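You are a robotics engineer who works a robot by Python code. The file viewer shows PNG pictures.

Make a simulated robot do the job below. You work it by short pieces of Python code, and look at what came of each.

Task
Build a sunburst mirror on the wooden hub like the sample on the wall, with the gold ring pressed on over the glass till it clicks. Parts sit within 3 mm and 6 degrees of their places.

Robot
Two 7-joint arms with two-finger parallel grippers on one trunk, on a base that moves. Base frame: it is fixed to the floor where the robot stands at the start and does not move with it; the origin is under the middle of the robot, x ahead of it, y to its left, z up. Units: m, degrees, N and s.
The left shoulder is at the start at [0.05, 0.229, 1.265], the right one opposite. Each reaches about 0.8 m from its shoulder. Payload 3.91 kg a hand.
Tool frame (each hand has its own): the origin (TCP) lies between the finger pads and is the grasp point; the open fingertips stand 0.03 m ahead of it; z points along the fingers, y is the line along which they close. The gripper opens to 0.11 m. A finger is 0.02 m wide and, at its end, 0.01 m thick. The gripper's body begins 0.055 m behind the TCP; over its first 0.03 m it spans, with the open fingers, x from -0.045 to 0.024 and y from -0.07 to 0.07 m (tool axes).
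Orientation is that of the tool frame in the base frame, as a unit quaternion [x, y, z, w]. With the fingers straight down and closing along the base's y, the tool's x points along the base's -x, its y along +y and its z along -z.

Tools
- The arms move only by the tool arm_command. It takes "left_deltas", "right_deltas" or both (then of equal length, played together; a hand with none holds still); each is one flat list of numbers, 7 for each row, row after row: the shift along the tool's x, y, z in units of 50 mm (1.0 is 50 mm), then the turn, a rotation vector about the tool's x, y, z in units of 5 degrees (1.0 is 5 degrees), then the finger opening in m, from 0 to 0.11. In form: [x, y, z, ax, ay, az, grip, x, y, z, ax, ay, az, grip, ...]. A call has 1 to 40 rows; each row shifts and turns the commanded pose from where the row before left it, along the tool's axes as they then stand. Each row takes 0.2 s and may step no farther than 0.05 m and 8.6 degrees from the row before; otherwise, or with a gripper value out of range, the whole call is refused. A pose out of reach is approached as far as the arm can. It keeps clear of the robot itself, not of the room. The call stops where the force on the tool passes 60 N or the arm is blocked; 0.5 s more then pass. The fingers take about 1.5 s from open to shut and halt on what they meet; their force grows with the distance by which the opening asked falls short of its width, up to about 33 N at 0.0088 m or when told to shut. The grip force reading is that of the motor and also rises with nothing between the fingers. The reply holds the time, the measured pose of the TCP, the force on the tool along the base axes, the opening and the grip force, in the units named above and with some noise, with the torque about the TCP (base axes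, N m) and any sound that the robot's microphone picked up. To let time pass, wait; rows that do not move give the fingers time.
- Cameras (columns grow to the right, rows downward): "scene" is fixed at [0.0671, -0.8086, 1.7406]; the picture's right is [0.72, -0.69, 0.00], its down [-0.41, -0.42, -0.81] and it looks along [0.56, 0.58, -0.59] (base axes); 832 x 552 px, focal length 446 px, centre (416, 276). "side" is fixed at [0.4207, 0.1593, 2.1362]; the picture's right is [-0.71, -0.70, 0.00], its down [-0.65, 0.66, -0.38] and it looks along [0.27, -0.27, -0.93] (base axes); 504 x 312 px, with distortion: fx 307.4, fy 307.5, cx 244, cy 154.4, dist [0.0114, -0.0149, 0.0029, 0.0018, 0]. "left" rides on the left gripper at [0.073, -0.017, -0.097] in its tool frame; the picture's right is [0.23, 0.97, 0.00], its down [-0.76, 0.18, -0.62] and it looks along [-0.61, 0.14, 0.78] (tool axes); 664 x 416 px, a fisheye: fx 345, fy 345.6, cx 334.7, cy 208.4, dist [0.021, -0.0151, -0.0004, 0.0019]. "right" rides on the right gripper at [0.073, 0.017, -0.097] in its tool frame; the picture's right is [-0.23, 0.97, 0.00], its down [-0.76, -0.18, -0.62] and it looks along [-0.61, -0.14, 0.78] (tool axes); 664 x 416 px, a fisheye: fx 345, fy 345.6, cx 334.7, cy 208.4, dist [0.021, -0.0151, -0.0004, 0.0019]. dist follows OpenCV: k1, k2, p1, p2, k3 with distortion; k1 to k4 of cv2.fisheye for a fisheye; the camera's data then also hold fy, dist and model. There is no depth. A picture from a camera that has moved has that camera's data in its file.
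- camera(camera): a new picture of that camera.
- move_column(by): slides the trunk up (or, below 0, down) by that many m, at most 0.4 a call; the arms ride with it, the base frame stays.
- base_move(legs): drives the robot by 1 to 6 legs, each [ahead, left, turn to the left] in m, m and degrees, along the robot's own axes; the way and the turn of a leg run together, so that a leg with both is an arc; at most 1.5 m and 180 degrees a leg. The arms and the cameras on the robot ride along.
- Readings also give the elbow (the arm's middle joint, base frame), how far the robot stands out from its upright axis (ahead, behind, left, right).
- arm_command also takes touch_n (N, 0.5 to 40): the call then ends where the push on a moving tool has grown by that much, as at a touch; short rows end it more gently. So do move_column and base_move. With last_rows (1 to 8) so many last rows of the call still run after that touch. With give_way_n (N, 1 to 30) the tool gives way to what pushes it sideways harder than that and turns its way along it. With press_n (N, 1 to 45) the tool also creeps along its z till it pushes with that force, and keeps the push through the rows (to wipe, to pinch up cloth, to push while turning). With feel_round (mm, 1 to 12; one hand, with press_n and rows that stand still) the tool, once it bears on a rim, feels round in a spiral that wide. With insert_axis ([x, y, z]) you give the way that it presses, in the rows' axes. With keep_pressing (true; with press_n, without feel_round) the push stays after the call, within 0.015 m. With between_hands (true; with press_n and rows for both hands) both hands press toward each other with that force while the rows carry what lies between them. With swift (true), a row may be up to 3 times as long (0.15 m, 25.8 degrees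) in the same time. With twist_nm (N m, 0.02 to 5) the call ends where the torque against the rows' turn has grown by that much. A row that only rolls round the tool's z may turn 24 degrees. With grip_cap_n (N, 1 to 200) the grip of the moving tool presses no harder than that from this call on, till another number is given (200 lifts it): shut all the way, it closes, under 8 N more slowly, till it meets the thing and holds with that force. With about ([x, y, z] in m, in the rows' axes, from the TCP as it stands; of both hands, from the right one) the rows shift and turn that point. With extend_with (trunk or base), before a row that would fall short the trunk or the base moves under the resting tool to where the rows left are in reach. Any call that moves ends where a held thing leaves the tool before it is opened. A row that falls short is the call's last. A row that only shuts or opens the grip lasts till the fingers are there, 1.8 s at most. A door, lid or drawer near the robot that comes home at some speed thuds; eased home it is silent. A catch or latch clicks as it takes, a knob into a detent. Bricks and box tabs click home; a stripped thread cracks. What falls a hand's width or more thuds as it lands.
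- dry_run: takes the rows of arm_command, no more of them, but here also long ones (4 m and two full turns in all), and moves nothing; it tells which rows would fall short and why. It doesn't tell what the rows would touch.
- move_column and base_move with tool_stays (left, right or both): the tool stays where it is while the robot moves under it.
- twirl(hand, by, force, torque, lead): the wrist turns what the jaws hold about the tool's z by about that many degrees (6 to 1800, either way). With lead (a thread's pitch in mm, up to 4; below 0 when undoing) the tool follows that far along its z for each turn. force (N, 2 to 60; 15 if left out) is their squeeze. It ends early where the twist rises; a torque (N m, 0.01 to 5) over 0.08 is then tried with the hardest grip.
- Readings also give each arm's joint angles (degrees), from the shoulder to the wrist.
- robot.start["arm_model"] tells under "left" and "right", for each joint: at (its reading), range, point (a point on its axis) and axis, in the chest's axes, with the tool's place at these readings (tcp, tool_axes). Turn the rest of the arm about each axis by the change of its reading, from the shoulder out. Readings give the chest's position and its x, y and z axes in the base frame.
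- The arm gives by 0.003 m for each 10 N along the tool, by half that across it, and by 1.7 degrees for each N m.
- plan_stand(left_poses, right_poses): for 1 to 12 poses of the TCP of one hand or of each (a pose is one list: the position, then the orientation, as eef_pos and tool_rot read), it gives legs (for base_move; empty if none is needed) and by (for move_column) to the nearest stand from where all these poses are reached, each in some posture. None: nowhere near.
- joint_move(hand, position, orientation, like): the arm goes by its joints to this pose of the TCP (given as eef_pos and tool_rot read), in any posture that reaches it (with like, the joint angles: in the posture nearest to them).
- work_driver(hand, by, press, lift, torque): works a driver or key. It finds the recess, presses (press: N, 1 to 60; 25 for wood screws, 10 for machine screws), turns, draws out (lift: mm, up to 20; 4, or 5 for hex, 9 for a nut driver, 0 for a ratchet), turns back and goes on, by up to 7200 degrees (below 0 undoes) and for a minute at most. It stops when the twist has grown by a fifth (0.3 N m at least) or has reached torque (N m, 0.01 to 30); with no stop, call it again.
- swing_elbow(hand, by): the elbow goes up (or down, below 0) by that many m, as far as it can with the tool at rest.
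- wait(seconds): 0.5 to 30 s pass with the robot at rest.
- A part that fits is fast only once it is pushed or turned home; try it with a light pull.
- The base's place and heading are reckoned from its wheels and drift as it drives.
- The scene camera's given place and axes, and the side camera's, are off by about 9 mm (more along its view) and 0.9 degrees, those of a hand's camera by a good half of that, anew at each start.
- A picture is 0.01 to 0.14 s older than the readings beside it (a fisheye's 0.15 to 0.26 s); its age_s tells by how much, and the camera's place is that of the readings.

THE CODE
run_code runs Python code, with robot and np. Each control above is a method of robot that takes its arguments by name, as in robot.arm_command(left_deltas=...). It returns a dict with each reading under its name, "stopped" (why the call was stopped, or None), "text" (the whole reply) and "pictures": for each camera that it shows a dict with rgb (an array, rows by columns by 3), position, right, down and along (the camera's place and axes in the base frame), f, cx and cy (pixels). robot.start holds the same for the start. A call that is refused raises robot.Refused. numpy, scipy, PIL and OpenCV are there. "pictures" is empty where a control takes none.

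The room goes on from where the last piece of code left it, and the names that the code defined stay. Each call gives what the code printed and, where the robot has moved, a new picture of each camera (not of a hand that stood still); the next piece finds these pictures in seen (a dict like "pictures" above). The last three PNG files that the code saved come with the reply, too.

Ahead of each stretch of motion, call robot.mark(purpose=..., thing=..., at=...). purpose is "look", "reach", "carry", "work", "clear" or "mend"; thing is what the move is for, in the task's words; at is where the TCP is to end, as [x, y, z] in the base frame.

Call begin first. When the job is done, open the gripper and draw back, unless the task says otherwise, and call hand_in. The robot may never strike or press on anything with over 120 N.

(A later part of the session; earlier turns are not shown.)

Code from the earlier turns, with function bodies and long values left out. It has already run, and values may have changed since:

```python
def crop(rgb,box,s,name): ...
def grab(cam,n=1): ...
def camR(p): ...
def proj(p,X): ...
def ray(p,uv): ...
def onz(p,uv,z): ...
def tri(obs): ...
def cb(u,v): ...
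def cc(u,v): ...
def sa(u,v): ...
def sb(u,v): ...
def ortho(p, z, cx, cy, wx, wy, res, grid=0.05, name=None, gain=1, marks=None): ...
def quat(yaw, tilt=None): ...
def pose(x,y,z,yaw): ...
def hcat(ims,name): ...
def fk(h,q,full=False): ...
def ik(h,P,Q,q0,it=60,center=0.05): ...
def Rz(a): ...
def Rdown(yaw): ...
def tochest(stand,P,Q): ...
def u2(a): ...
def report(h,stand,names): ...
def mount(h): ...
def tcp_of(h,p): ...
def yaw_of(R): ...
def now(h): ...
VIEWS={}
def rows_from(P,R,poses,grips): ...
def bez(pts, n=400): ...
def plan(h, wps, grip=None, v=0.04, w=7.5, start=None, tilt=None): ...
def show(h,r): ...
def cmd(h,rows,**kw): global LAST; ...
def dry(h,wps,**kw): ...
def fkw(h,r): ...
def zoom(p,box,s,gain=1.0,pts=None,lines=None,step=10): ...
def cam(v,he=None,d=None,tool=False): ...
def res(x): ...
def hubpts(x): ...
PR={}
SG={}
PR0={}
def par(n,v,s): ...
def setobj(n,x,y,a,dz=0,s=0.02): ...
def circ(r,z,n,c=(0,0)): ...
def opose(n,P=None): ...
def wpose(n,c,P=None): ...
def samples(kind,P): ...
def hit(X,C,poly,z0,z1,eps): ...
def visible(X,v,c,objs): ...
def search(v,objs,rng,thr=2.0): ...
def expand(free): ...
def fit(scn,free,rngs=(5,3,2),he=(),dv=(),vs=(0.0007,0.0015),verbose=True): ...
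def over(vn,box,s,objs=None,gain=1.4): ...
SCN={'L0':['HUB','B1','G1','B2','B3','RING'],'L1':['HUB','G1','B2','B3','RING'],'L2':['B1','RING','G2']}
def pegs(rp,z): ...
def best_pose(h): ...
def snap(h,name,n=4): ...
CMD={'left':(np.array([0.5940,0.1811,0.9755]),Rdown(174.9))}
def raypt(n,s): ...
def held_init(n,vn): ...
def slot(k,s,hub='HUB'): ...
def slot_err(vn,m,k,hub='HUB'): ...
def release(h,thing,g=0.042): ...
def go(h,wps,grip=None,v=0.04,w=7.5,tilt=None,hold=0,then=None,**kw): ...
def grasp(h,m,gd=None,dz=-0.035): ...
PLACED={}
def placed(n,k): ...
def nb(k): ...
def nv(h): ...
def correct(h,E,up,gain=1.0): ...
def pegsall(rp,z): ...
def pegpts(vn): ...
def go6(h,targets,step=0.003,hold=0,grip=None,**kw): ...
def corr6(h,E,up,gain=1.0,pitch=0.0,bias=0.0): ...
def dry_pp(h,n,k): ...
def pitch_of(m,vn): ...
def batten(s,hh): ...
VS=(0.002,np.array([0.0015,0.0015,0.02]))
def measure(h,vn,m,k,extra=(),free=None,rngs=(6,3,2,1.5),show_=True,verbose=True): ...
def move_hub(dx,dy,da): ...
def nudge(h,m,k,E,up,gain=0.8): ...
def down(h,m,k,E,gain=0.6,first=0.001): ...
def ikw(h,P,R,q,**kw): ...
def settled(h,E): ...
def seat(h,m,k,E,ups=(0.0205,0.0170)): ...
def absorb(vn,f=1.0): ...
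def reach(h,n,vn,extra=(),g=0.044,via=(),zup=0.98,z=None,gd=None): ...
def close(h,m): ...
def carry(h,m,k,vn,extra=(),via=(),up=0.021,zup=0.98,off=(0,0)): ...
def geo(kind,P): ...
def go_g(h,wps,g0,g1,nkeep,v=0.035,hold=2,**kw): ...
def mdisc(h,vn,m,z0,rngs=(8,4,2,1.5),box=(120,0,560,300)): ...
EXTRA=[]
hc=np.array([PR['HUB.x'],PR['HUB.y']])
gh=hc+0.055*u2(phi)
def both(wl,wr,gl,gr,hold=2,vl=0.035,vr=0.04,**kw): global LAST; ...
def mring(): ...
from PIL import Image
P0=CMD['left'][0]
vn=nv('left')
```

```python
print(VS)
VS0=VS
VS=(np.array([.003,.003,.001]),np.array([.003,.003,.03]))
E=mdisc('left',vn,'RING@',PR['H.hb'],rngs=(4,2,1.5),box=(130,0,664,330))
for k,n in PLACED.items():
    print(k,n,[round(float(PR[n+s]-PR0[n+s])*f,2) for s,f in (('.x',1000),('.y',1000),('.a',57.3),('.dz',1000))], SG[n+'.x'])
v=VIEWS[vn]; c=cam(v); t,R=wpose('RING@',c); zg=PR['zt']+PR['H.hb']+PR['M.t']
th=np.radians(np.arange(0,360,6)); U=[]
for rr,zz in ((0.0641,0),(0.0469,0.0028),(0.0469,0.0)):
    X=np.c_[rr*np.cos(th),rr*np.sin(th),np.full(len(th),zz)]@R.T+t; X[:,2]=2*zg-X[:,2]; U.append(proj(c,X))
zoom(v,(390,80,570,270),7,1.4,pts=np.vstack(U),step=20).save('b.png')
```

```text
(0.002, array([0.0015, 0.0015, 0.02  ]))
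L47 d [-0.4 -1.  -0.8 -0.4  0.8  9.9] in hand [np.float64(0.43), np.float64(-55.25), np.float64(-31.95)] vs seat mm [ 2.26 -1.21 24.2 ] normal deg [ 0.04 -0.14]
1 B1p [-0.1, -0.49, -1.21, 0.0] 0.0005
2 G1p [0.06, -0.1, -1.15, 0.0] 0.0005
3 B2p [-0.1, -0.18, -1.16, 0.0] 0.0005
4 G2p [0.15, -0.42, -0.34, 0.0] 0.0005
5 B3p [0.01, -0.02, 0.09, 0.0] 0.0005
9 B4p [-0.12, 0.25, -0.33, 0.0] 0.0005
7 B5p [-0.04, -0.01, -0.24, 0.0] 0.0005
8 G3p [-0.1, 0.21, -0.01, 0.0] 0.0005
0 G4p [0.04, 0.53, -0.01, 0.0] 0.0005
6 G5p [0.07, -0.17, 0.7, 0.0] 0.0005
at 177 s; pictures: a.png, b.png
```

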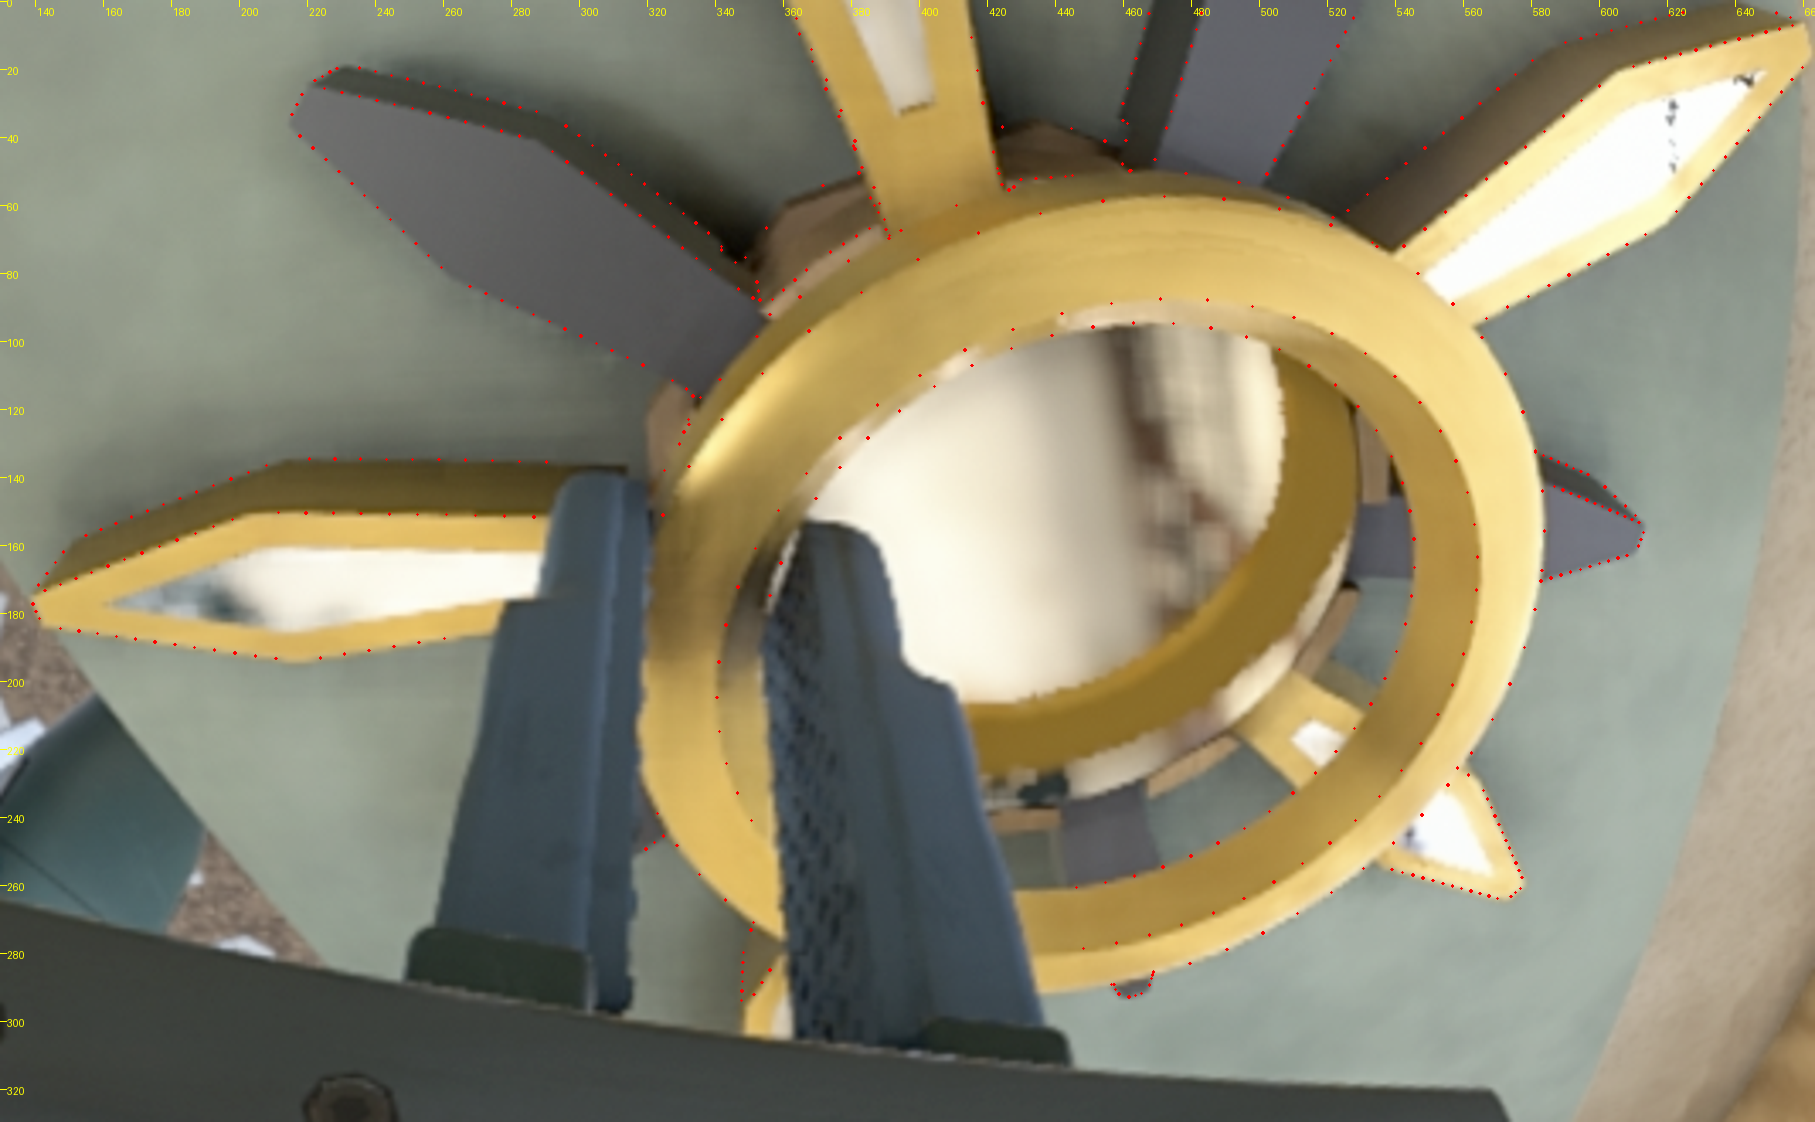

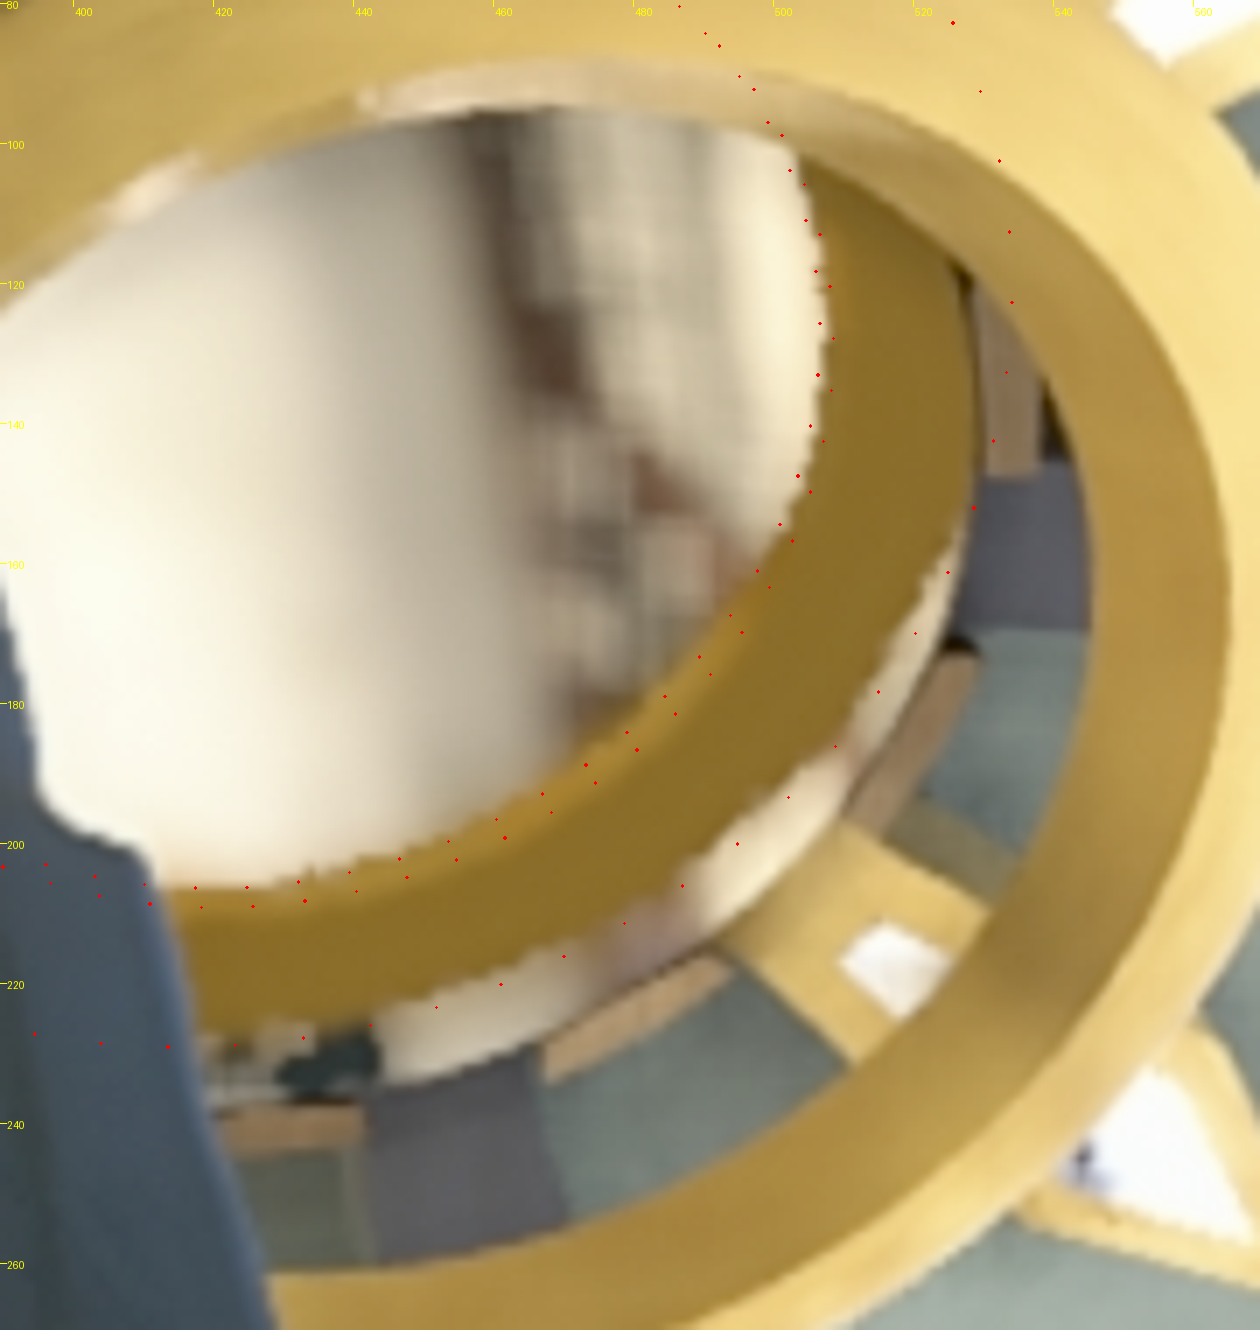

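```python
VS=VS0
ZS=PR['H.hb']+0.003
P,R=CMD['left']
r=go6('left',[(P+np.array([-0.0008,0.0005,-0.017]),R)],step=0.006,hold=3)
vn=nv('left'); E=mdisc('left',vn,'RING@',ZS,box=(130,0,664,330))
```

```text
t 178.6 stopped None {'eef_pos': [0.6207, -0.1449, 0.9487], 'wrist_force': [-0.7, 0.1, -0.5], 'torque': [0.0, -0.03, -0.02], 'gripper_width': 0.0171, 'finger_force': 26.5, 'joint angles': [78.1, -0.1, -97.2, 70.0, -99.0, 79.4, 110.4]} chest [0.1511, -0.1565, 1.2647]
   > left_mean force: [0.3, 0.12, -0.41]
   > right_mean force: [0.01, -0.13, 0.17]
   > left joints allow a turn about the tool's z of: [280.0, -60.0]
   rows 6 at [ 0.62   -0.1445  0.9497] err mm [ 1.8 -0.7  0.7] rot [ 0.1  -0.02 -0.01]
L48 tcp [ 0.62   -0.1445  0.9497] yaw 48.17 z [ 0.0004  0.0018 -1.    ]
L48 d [-0.8 -0.2 -0.8 -0.6  0.5 10.5] in hand [np.float64(0.44), np.float64(-55.28), np.float64(-31.98)] vs seat mm [1.1  0.23 4.72] normal deg [ 0.09 -0.19]
at 179 s; pictures: scene, left, side, a.png
```

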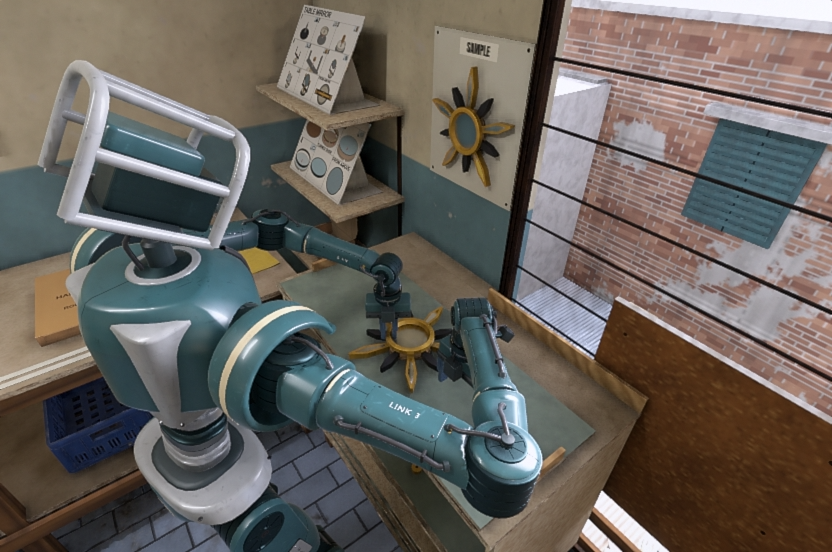

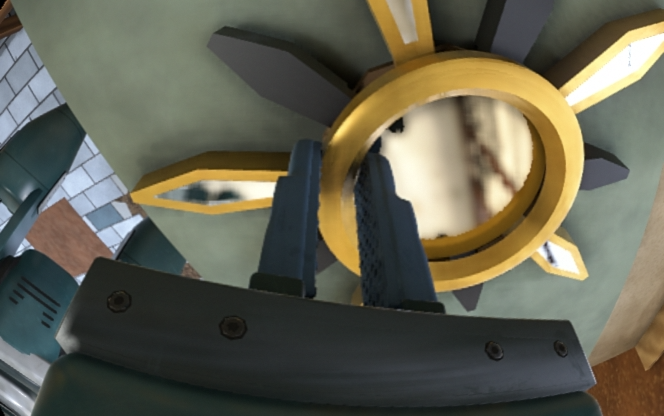

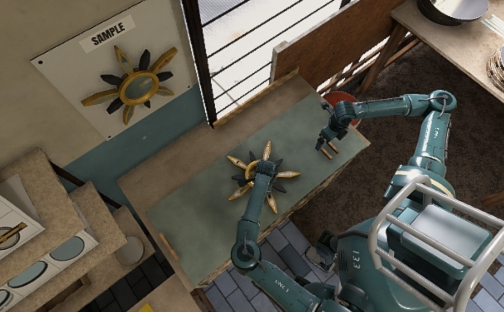

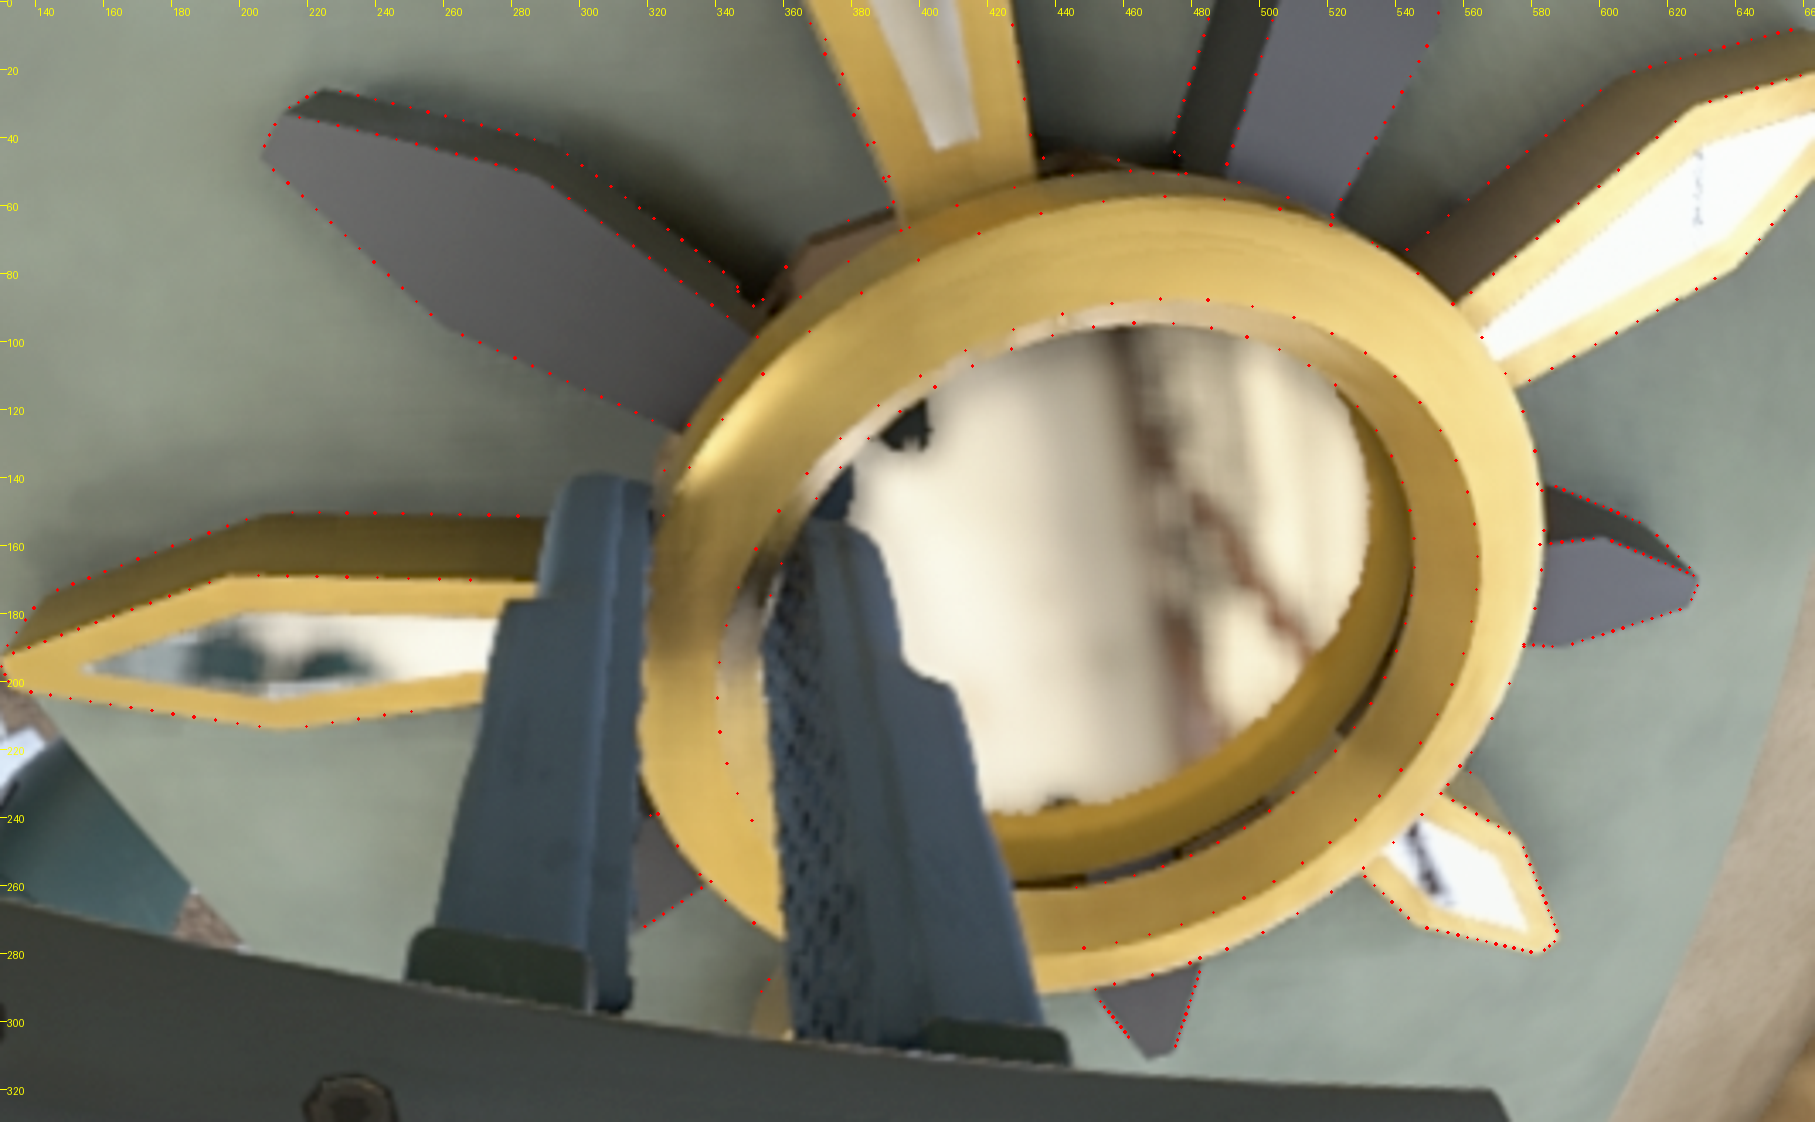

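```python
P,R=CMD['left']
r=go6('left',[(P+np.array([-0.001,-0.0001,-0.002]),R),(P+np.array([-0.001,-0.0001,-0.0065]),R)],step=0.0012,hold=2,touch_n=2.5)
vn=nv('left'); E=mdisc('left',vn,'RING@',ZS,box=(130,0,664,330))
```

```text
t 180.6 stopped stopped in row 7 (left hand): the force on the tool changed by as much as was asked; the commanded pose now lies on the row's line, as far along as the tool got {'eef_pos': [0.6176, -0.1459, 0.9427], 'wrist_force': [-1.0, 0.1, 1.7], 'torque': [-0.02, -0.03, 0.02], 'gripper_width': 0.017, 'finger_force': 26.6, 'joint angles': [77.5, -0.1, -97.6, 69.9, -99.5, 78.8, 110.6]} chest [0.151, -0.1565, 1.2646]
   > left joints allow a turn about the tool's z of: [280.0, -60.0]
   > stopped in row 7 (left hand): the force on the tool changed by as much as was asked; the commanded pose now lies on the row's line, as far along as the tool got
   rows 8 at [ 0.6178 -0.1446  0.9435] err mm [ 0.5 -0.8  1. ] rot [ 0.09 -0.05  0.02]
L49 tcp [ 0.6178 -0.1446  0.9435] yaw 48.2 z [ 0.0008  0.0016 -1.    ]
L49 d [-0.1 -0.6 -0.9 -0.9  0.3  9.6] in hand [np.float64(0.43), np.float64(-55.23), np.float64(-31.82)] vs seat mm [-0.53 -0.31 -1.38] normal deg [ 0.11 -0.15]
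at 181 s; pictures: scene, left, side, a.png
```

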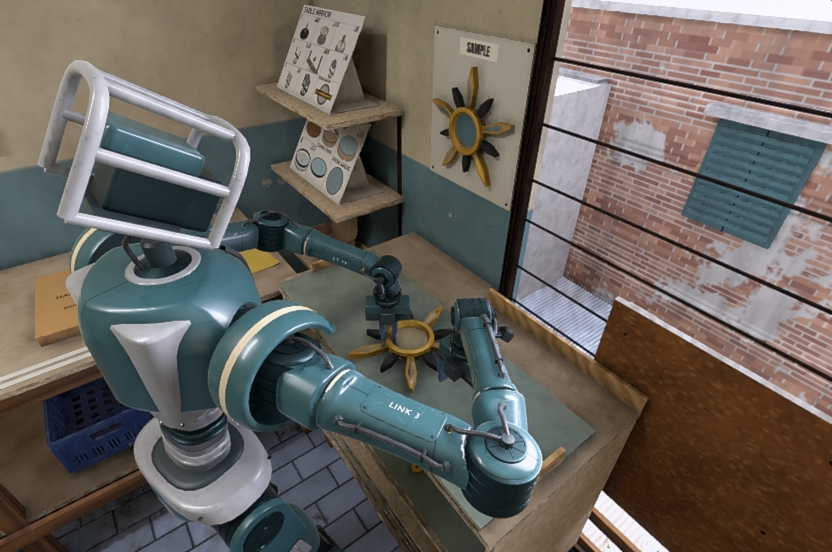

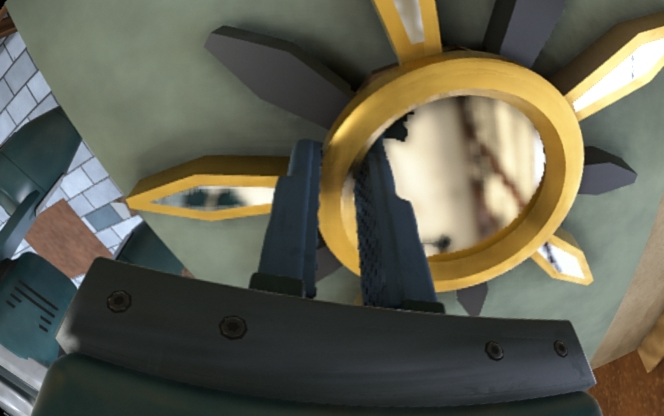

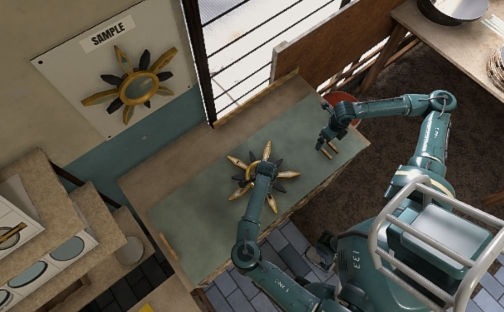

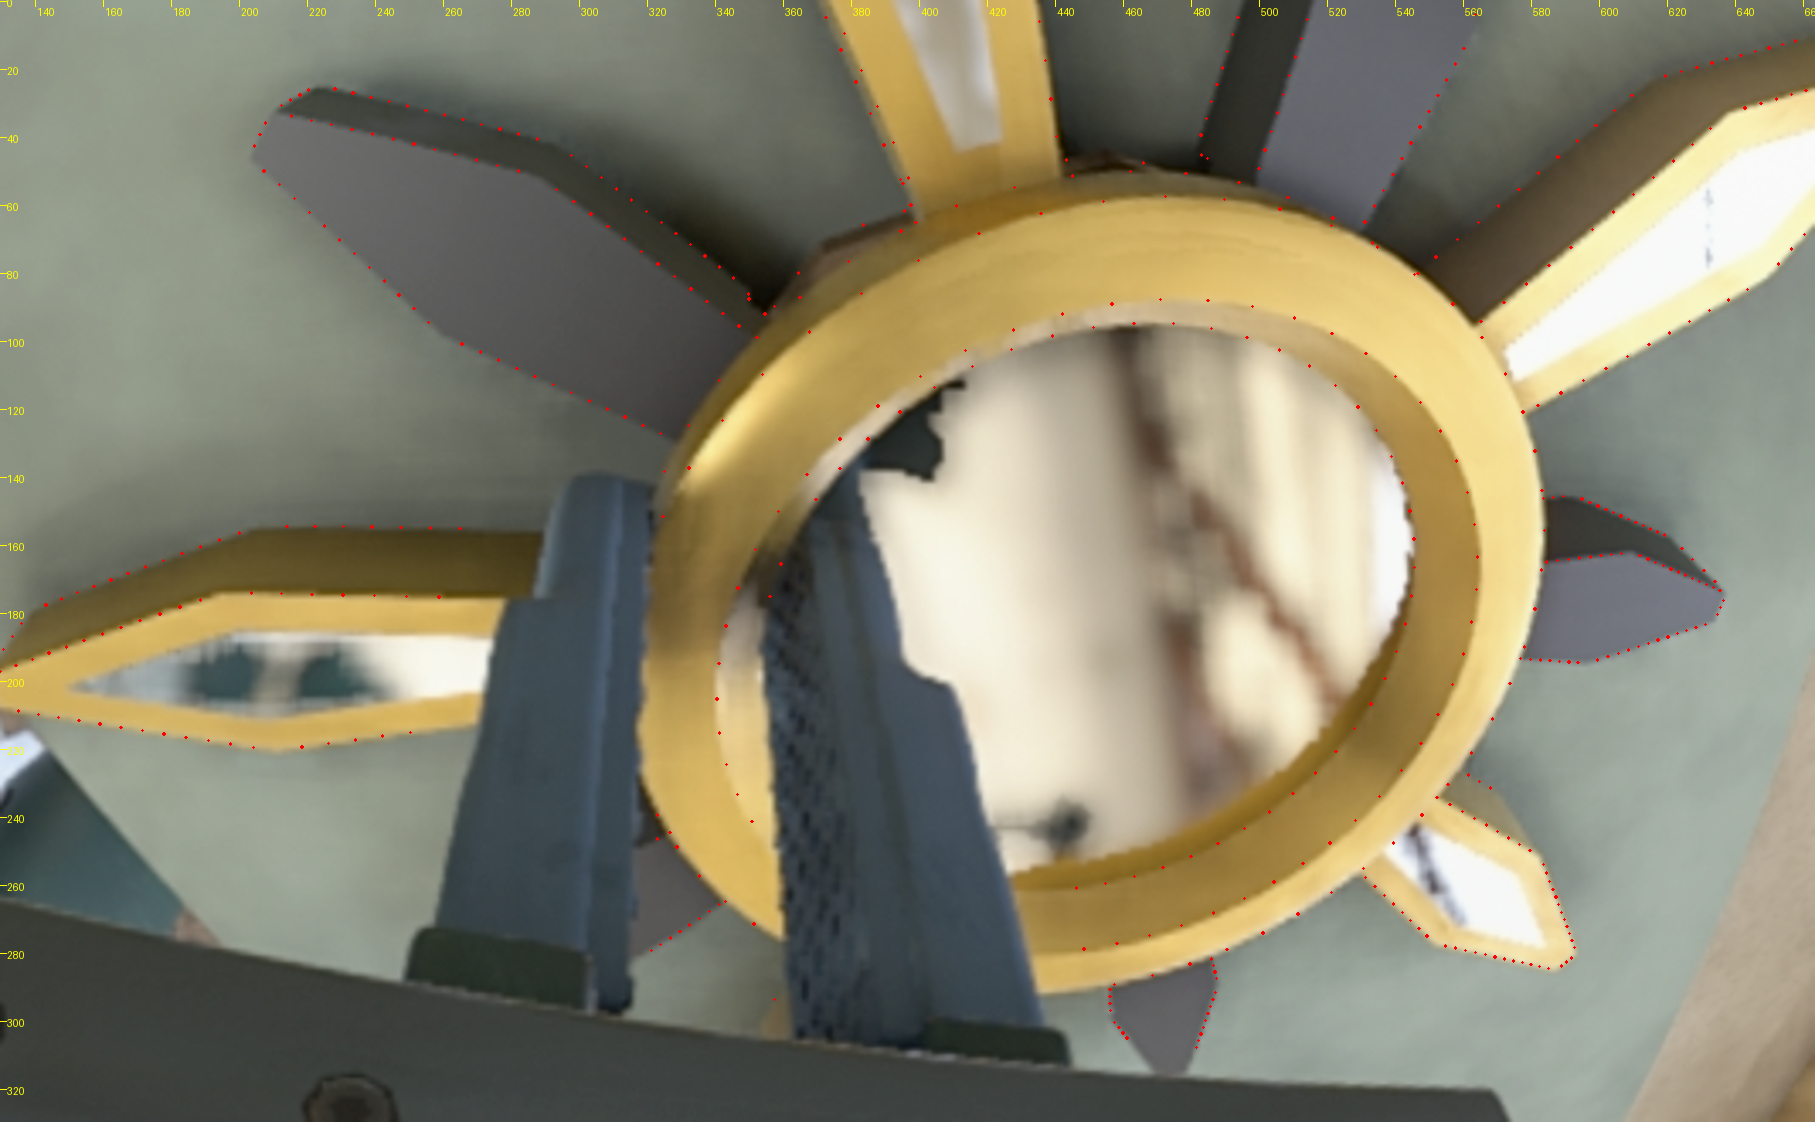

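```python
c=cam(VIEWS[vn]); t,Rr=wpose('RING@',c)
setobj('RINGp',t[0],t[1],0.0,t[2]-PR['zt'],s=0.003); SG['RINGp.dz']=0.003; SG['RINGp.rx']=0.03; SG['RINGp.ry']=0.03
P,R=CMD['left']
tgt=hc-np.array([-0.0004,-0.0006])-np.array([0.0006,-0.0005])   # view offset and the arm's usual overshoot
robot.mark(purpose='clear',thing='gold ring',at=[float(P[0]),float(P[1]),0.965])
cmd('left',[0,0,0,0,0,0,0.027])
rows,end=plan('left',[(P[0],P[1],0.978,None),(tgt[0],tgt[1],0.978,None),(tgt[0],tgt[1],0.962,None)],0.027,0.012,7.5,start=CMD['left'])
A=np.array(rows).reshape(-1,7); print((np.cumsum(A[:,:3],0)*50).round(1))
```

```text
t 181.2 stopped None {'eef_pos': [0.6176, -0.1459, 0.9426], 'wrist_force': [-0.5, -1.3, 0.1], 'torque': [0.02, -0.02, -0.01], 'gripper_width': 0.027, 'finger_force': 0.0, 'joint angles': [77.5, -0.1, -97.6, 70.0, -99.5, 78.8, 110.7]} chest [0.1511, -0.1565, 1.2646]
   > left_mean force: [0.17, 0.05, 0.04]
   > right_mean force: [-0.03, 0.13, 0.54]
   > left joints allow a turn about the tool's z of: [280.0, -60.0]
[[  0.    0.   -3.9]
 [  0.    0.  -13.3]
 [  0.    1.4 -24.2]
 [  0.3   9.5 -31.5]
 [  0.6  20.2 -34.2]
 [  0.9  31.3 -34.5]
 [  1.2  42.3 -33.8]
 [  1.5  52.9 -30.8]
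 [  1.6  55.7 -22.4]
 [  1.6  55.7 -18.5]]
at 181 s; pictures: scene, left, side
```

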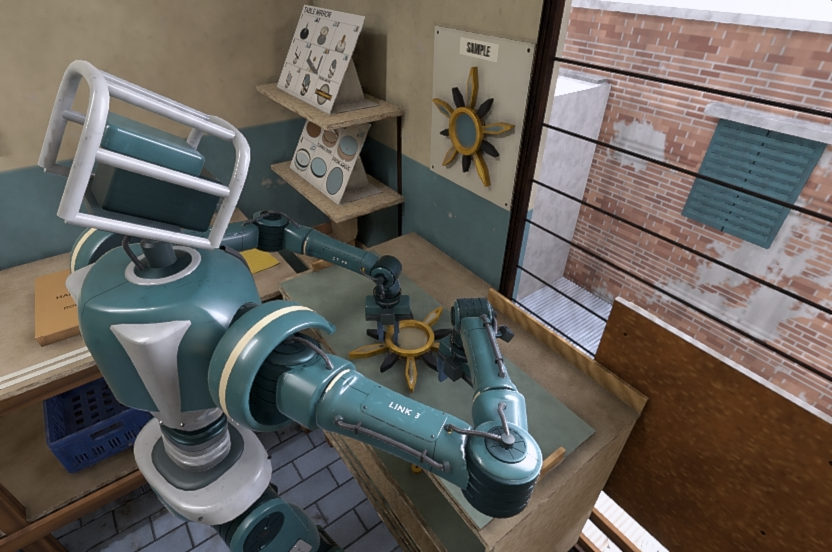

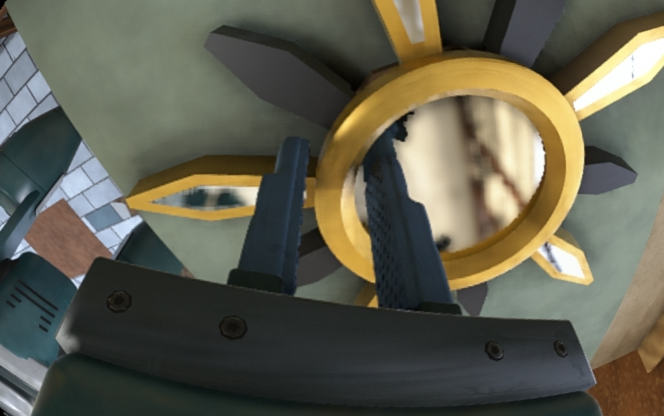

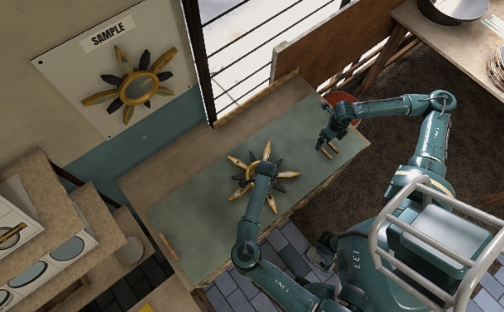

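```python
robot.mark(purpose='reach',thing='gold ring',at=[float(tgt[0]),float(tgt[1]),0.953])
r=go_g('left',[(P[0],P[1],0.972,None),(tgt[0],tgt[1],0.972,None),(tgt[0],tgt[1],0.959,None)],0.027,0.106,1,v=0.013,hold=2)
def mring(vn,rngs=(6,3,2,1.5),box=(100,0,600,330)):
    if vn not in VIEWS: snap('left',vn)
    m='RINGp'; SCN[vn]=['HUB',m,*PLACED.values()]
    fit({vn:SCN[vn]},[m+'.x',m+'.y',m+'.dz',m+'.rx',m+'.ry',*PLACED.values()],rngs=rngs,dv=[vn],vs=VS,verbose=False)
    c=cam(VIEWS[vn]); t,R=wpose(m,c); e=t-opose('HUB')[0]
    print(vn,'d',(VIEWS[vn]['d']*1000).round(1),'ring vs hub mm',(e*1000).round(2),'normal deg',np.degrees(R[:2,2]).round(2),'tcp vs ring',((c['P']-t)*1000).round(2))
    over(vn,box,3.4).save('a.png'); return c['P']-t
vn=nv('left'); e=mring(vn)
```

```text
t 183.4 stopped None {'eef_pos': [0.6597, -0.1798, 0.96], 'wrist_force': [0.6, -0.6, -0.4], 'torque': [0.04, 0.0, 0.01], 'gripper_width': 0.1057, 'finger_force': 0.0, 'joint angles': [78.3, -11.6, -95.5, 49.8, -97.0, 80.3, 101.3]} chest [0.1511, -0.1564, 1.2647]
   > left_mean force: [0.13, -0.14, -0.25]
   > right_mean force: [-0.01, -0.56, -0.02]
   > left joints allow a turn about the tool's z of: [270.0, -70.0]
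   rows 11 at [ 0.6591 -0.18    0.9596] err mm [-0.8 -0.1  0.6] rot [ 0.04 -0.08 -0.01]
L50 tcp [ 0.6591 -0.18    0.9596] yaw 48.17 z [ 0.0014  0.0007 -1.    ]
L50 d [-0.5 -0.6 -0.7  0.4  0.1  9.3] ring vs hub mm [-0.62 -0.26 20.12] normal deg [ 0.09 -0.44] tcp vs ring [-0.84  0.65 48.02]
at 183 s; pictures: scene, left, side, a.png
```

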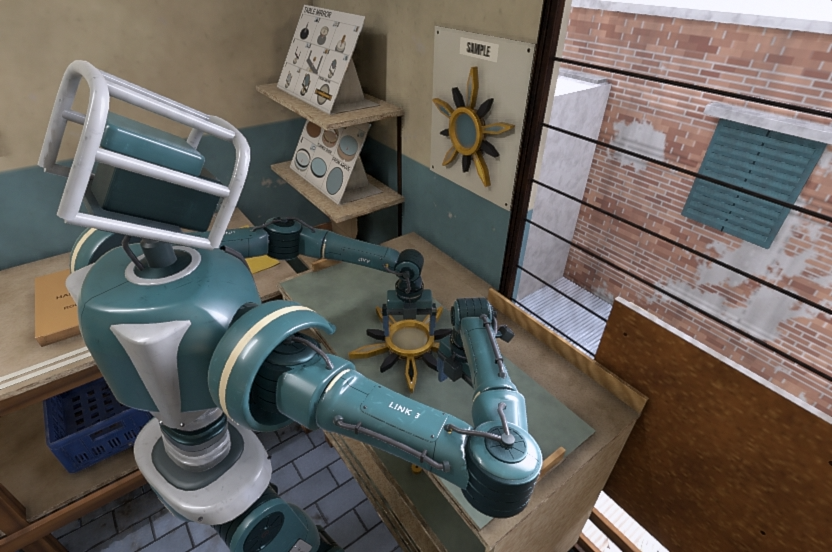

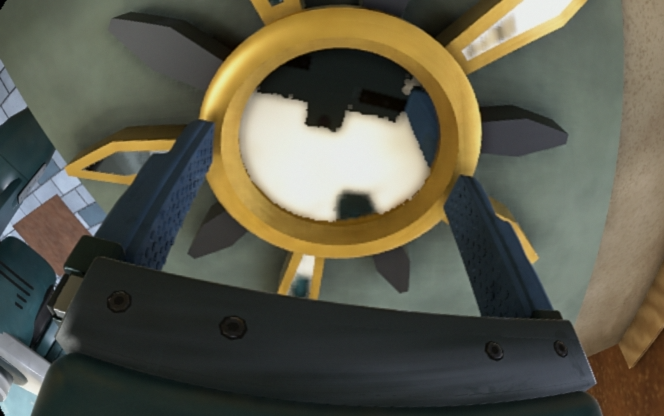

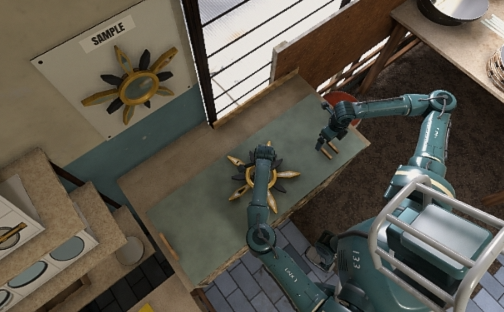

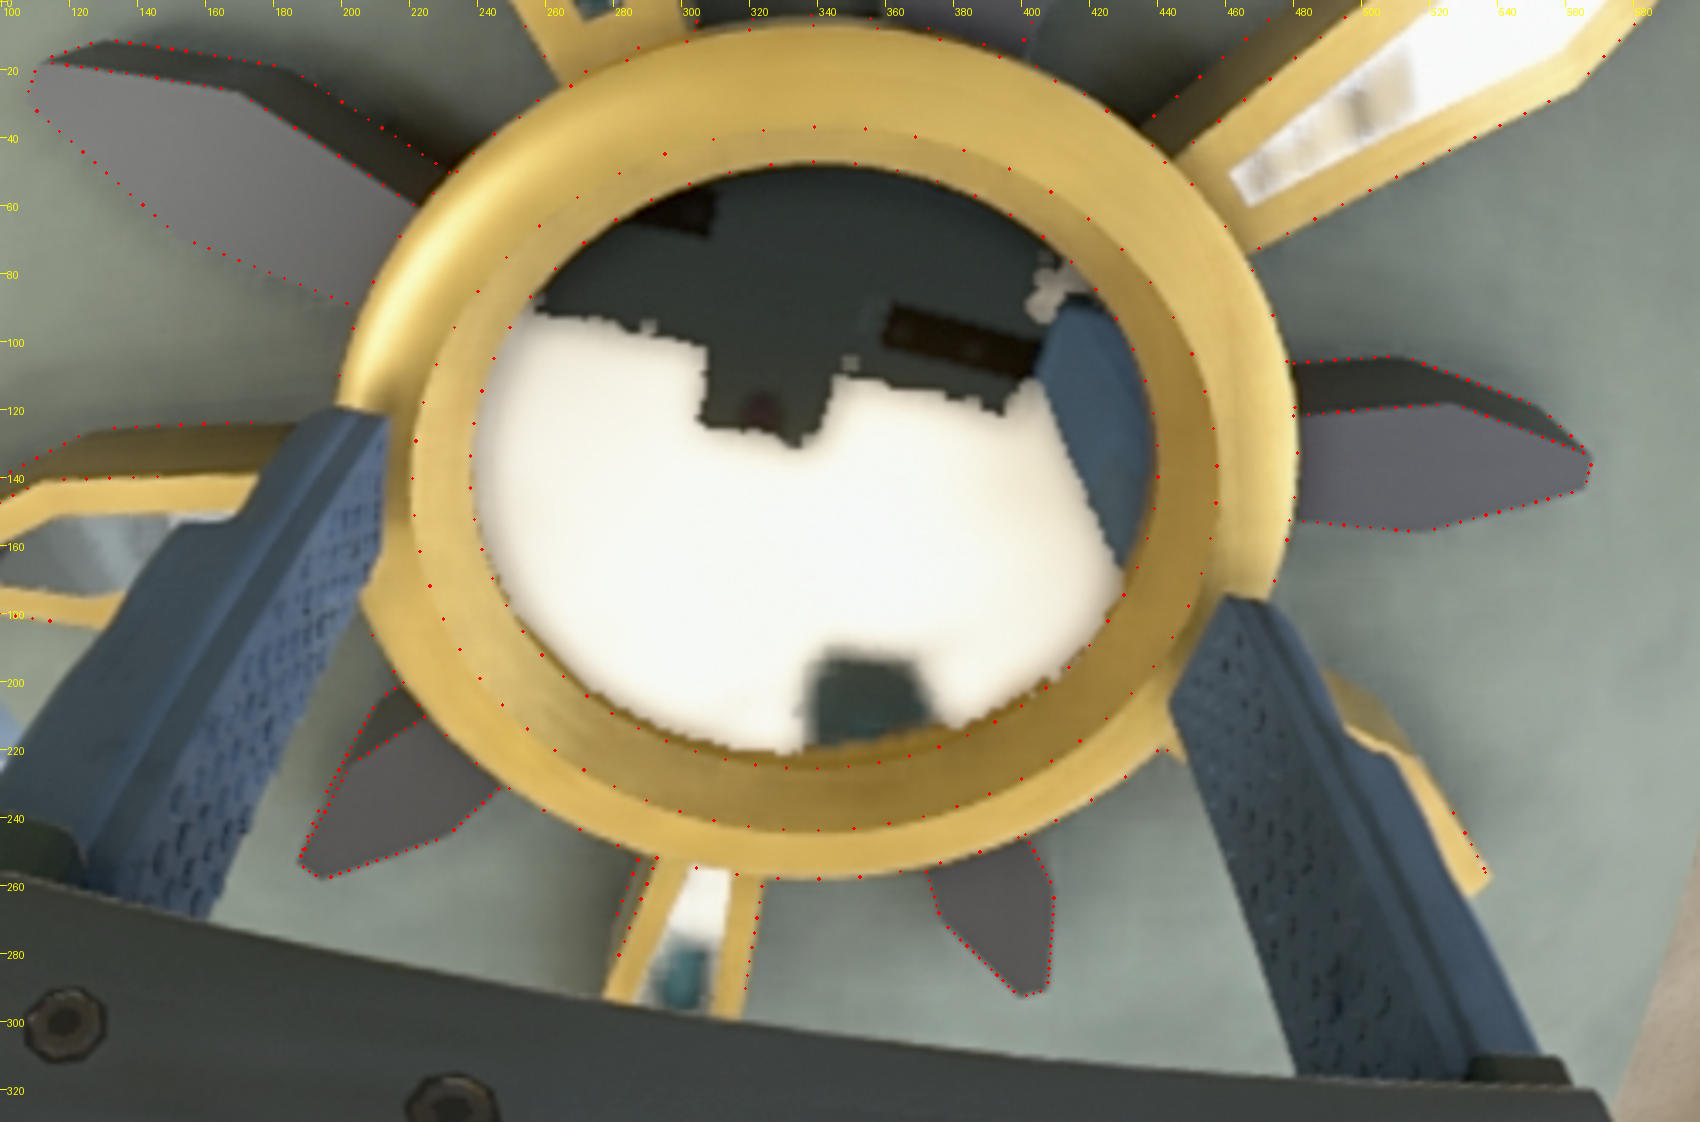

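```python
P,R=CMD['left']
robot.mark(purpose='work',thing='gold ring',at=[float(P[0]),float(P[1]),0.9505])
r=go6('left',[(P+np.array([0.0005,-0.0004,-0.005]),R),(P+np.array([0.0005,-0.0004,-0.018]),R)],step=0.002,hold=2,grip=0.102,touch_n=24)
print(r['text'])
vn=nv('left'); e=mring(vn)
```

```text
t 186.2 stopped stopped in row 11 (left hand): the force on the tool changed by as much as was asked; the commanded pose now lies on the row's line, as far along as the tool got {'eef_pos': [0.6635, -0.1811, 0.953], 'wrist_force': [1.9, -1.0, 2.3], 'torque': [0.06, 0.05, -0.03], 'gripper_width': 0.1012, 'finger_force': 0.1, 'joint angles': [77.7, -12.8, -95.7, 47.0, -97.0, 79.6, 99.8]} chest [0.1506, -0.1564, 1.2643]
   > left joints allow a turn about the tool's z of: [270.0, -70.0]
   > heard: snap
   > stopped in row 11 (left hand): the force on the tool changed by as much as was asked; the commanded pose now lies on the row's line, as far along as the tool got
   rows 12 at [ 0.663  -0.1811  0.9534] err mm [ 2.7 -0.8 12.4] rot [-0.   -0.18 -0.04]
time_s: 186.2
left_eef_pos: [0.6635, -0.1811, 0.953]
left_tool_rot: [0.913, 0.408, 0.002, 0.0]
left_wrist_force: [1.9, -1.0, 2.3]
left_torque: [0.06, 0.05, -0.03]
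left_gripper_width: 0.1012
left_finger_force: 0.1
left_joint angles: [77.7, -12.8, -95.7, 47.0, -97.0, 79.6, 99.8]
left_elbow: [0.4618, 0.0374, 1.1989]
right_eef_pos: [0.5512, -0.4503, 1.0394]
right_tool_rot: [0.999, -0.049, -0.003, -0.001]
right_wrist_force: [-0.6, 0.4, -0.4]
right_torque: [0.01, -0.01, 0.01]
right_gripper_width: 0.1079
right_finger_force: 0.0
right_joint angles: [76.2, 82.8, -82.5, 123.1, 85.5, -85.8, -124.5]
right_elbow: [0.3425, -0.6659, 1.2528]
left joints allow a turn about the tool's z of: [270.0, -70.0]
trunk travel left (down, up): [-0.485, 0.018]
robot x, y, heading: [0.1519, -0.1574, 9.4]
stands out: [0.57, 0.295, 0.295, 0.597]
chest position: [0.1506, -0.1564, 1.2643]
chest axes: [[0.9867, 0.1628, 0.0004], [-0.1628, 0.9867, -0.0001], [-0.0005, 0.0, 1.0]]
heard: snap
stopped in row 11 (left hand): the force on the tool changed by as much as was asked; the commanded pose now lies on the row's line, as far along as the tool got
L51 tcp [ 0.663  -0.1811  0.9534] yaw 48.14 z [ 0.0031 -0.     -1.    ]
L51 d [-0.2 -0.1 -0.8  0.8  1.   9.4] ring vs hub mm [-0.4  -0.21 18.85] normal deg [-0.09 -0.33] tcp vs ring [ 3.2   0.   43.02]
at 186 s; pictures: scene, left, side, a.png
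```

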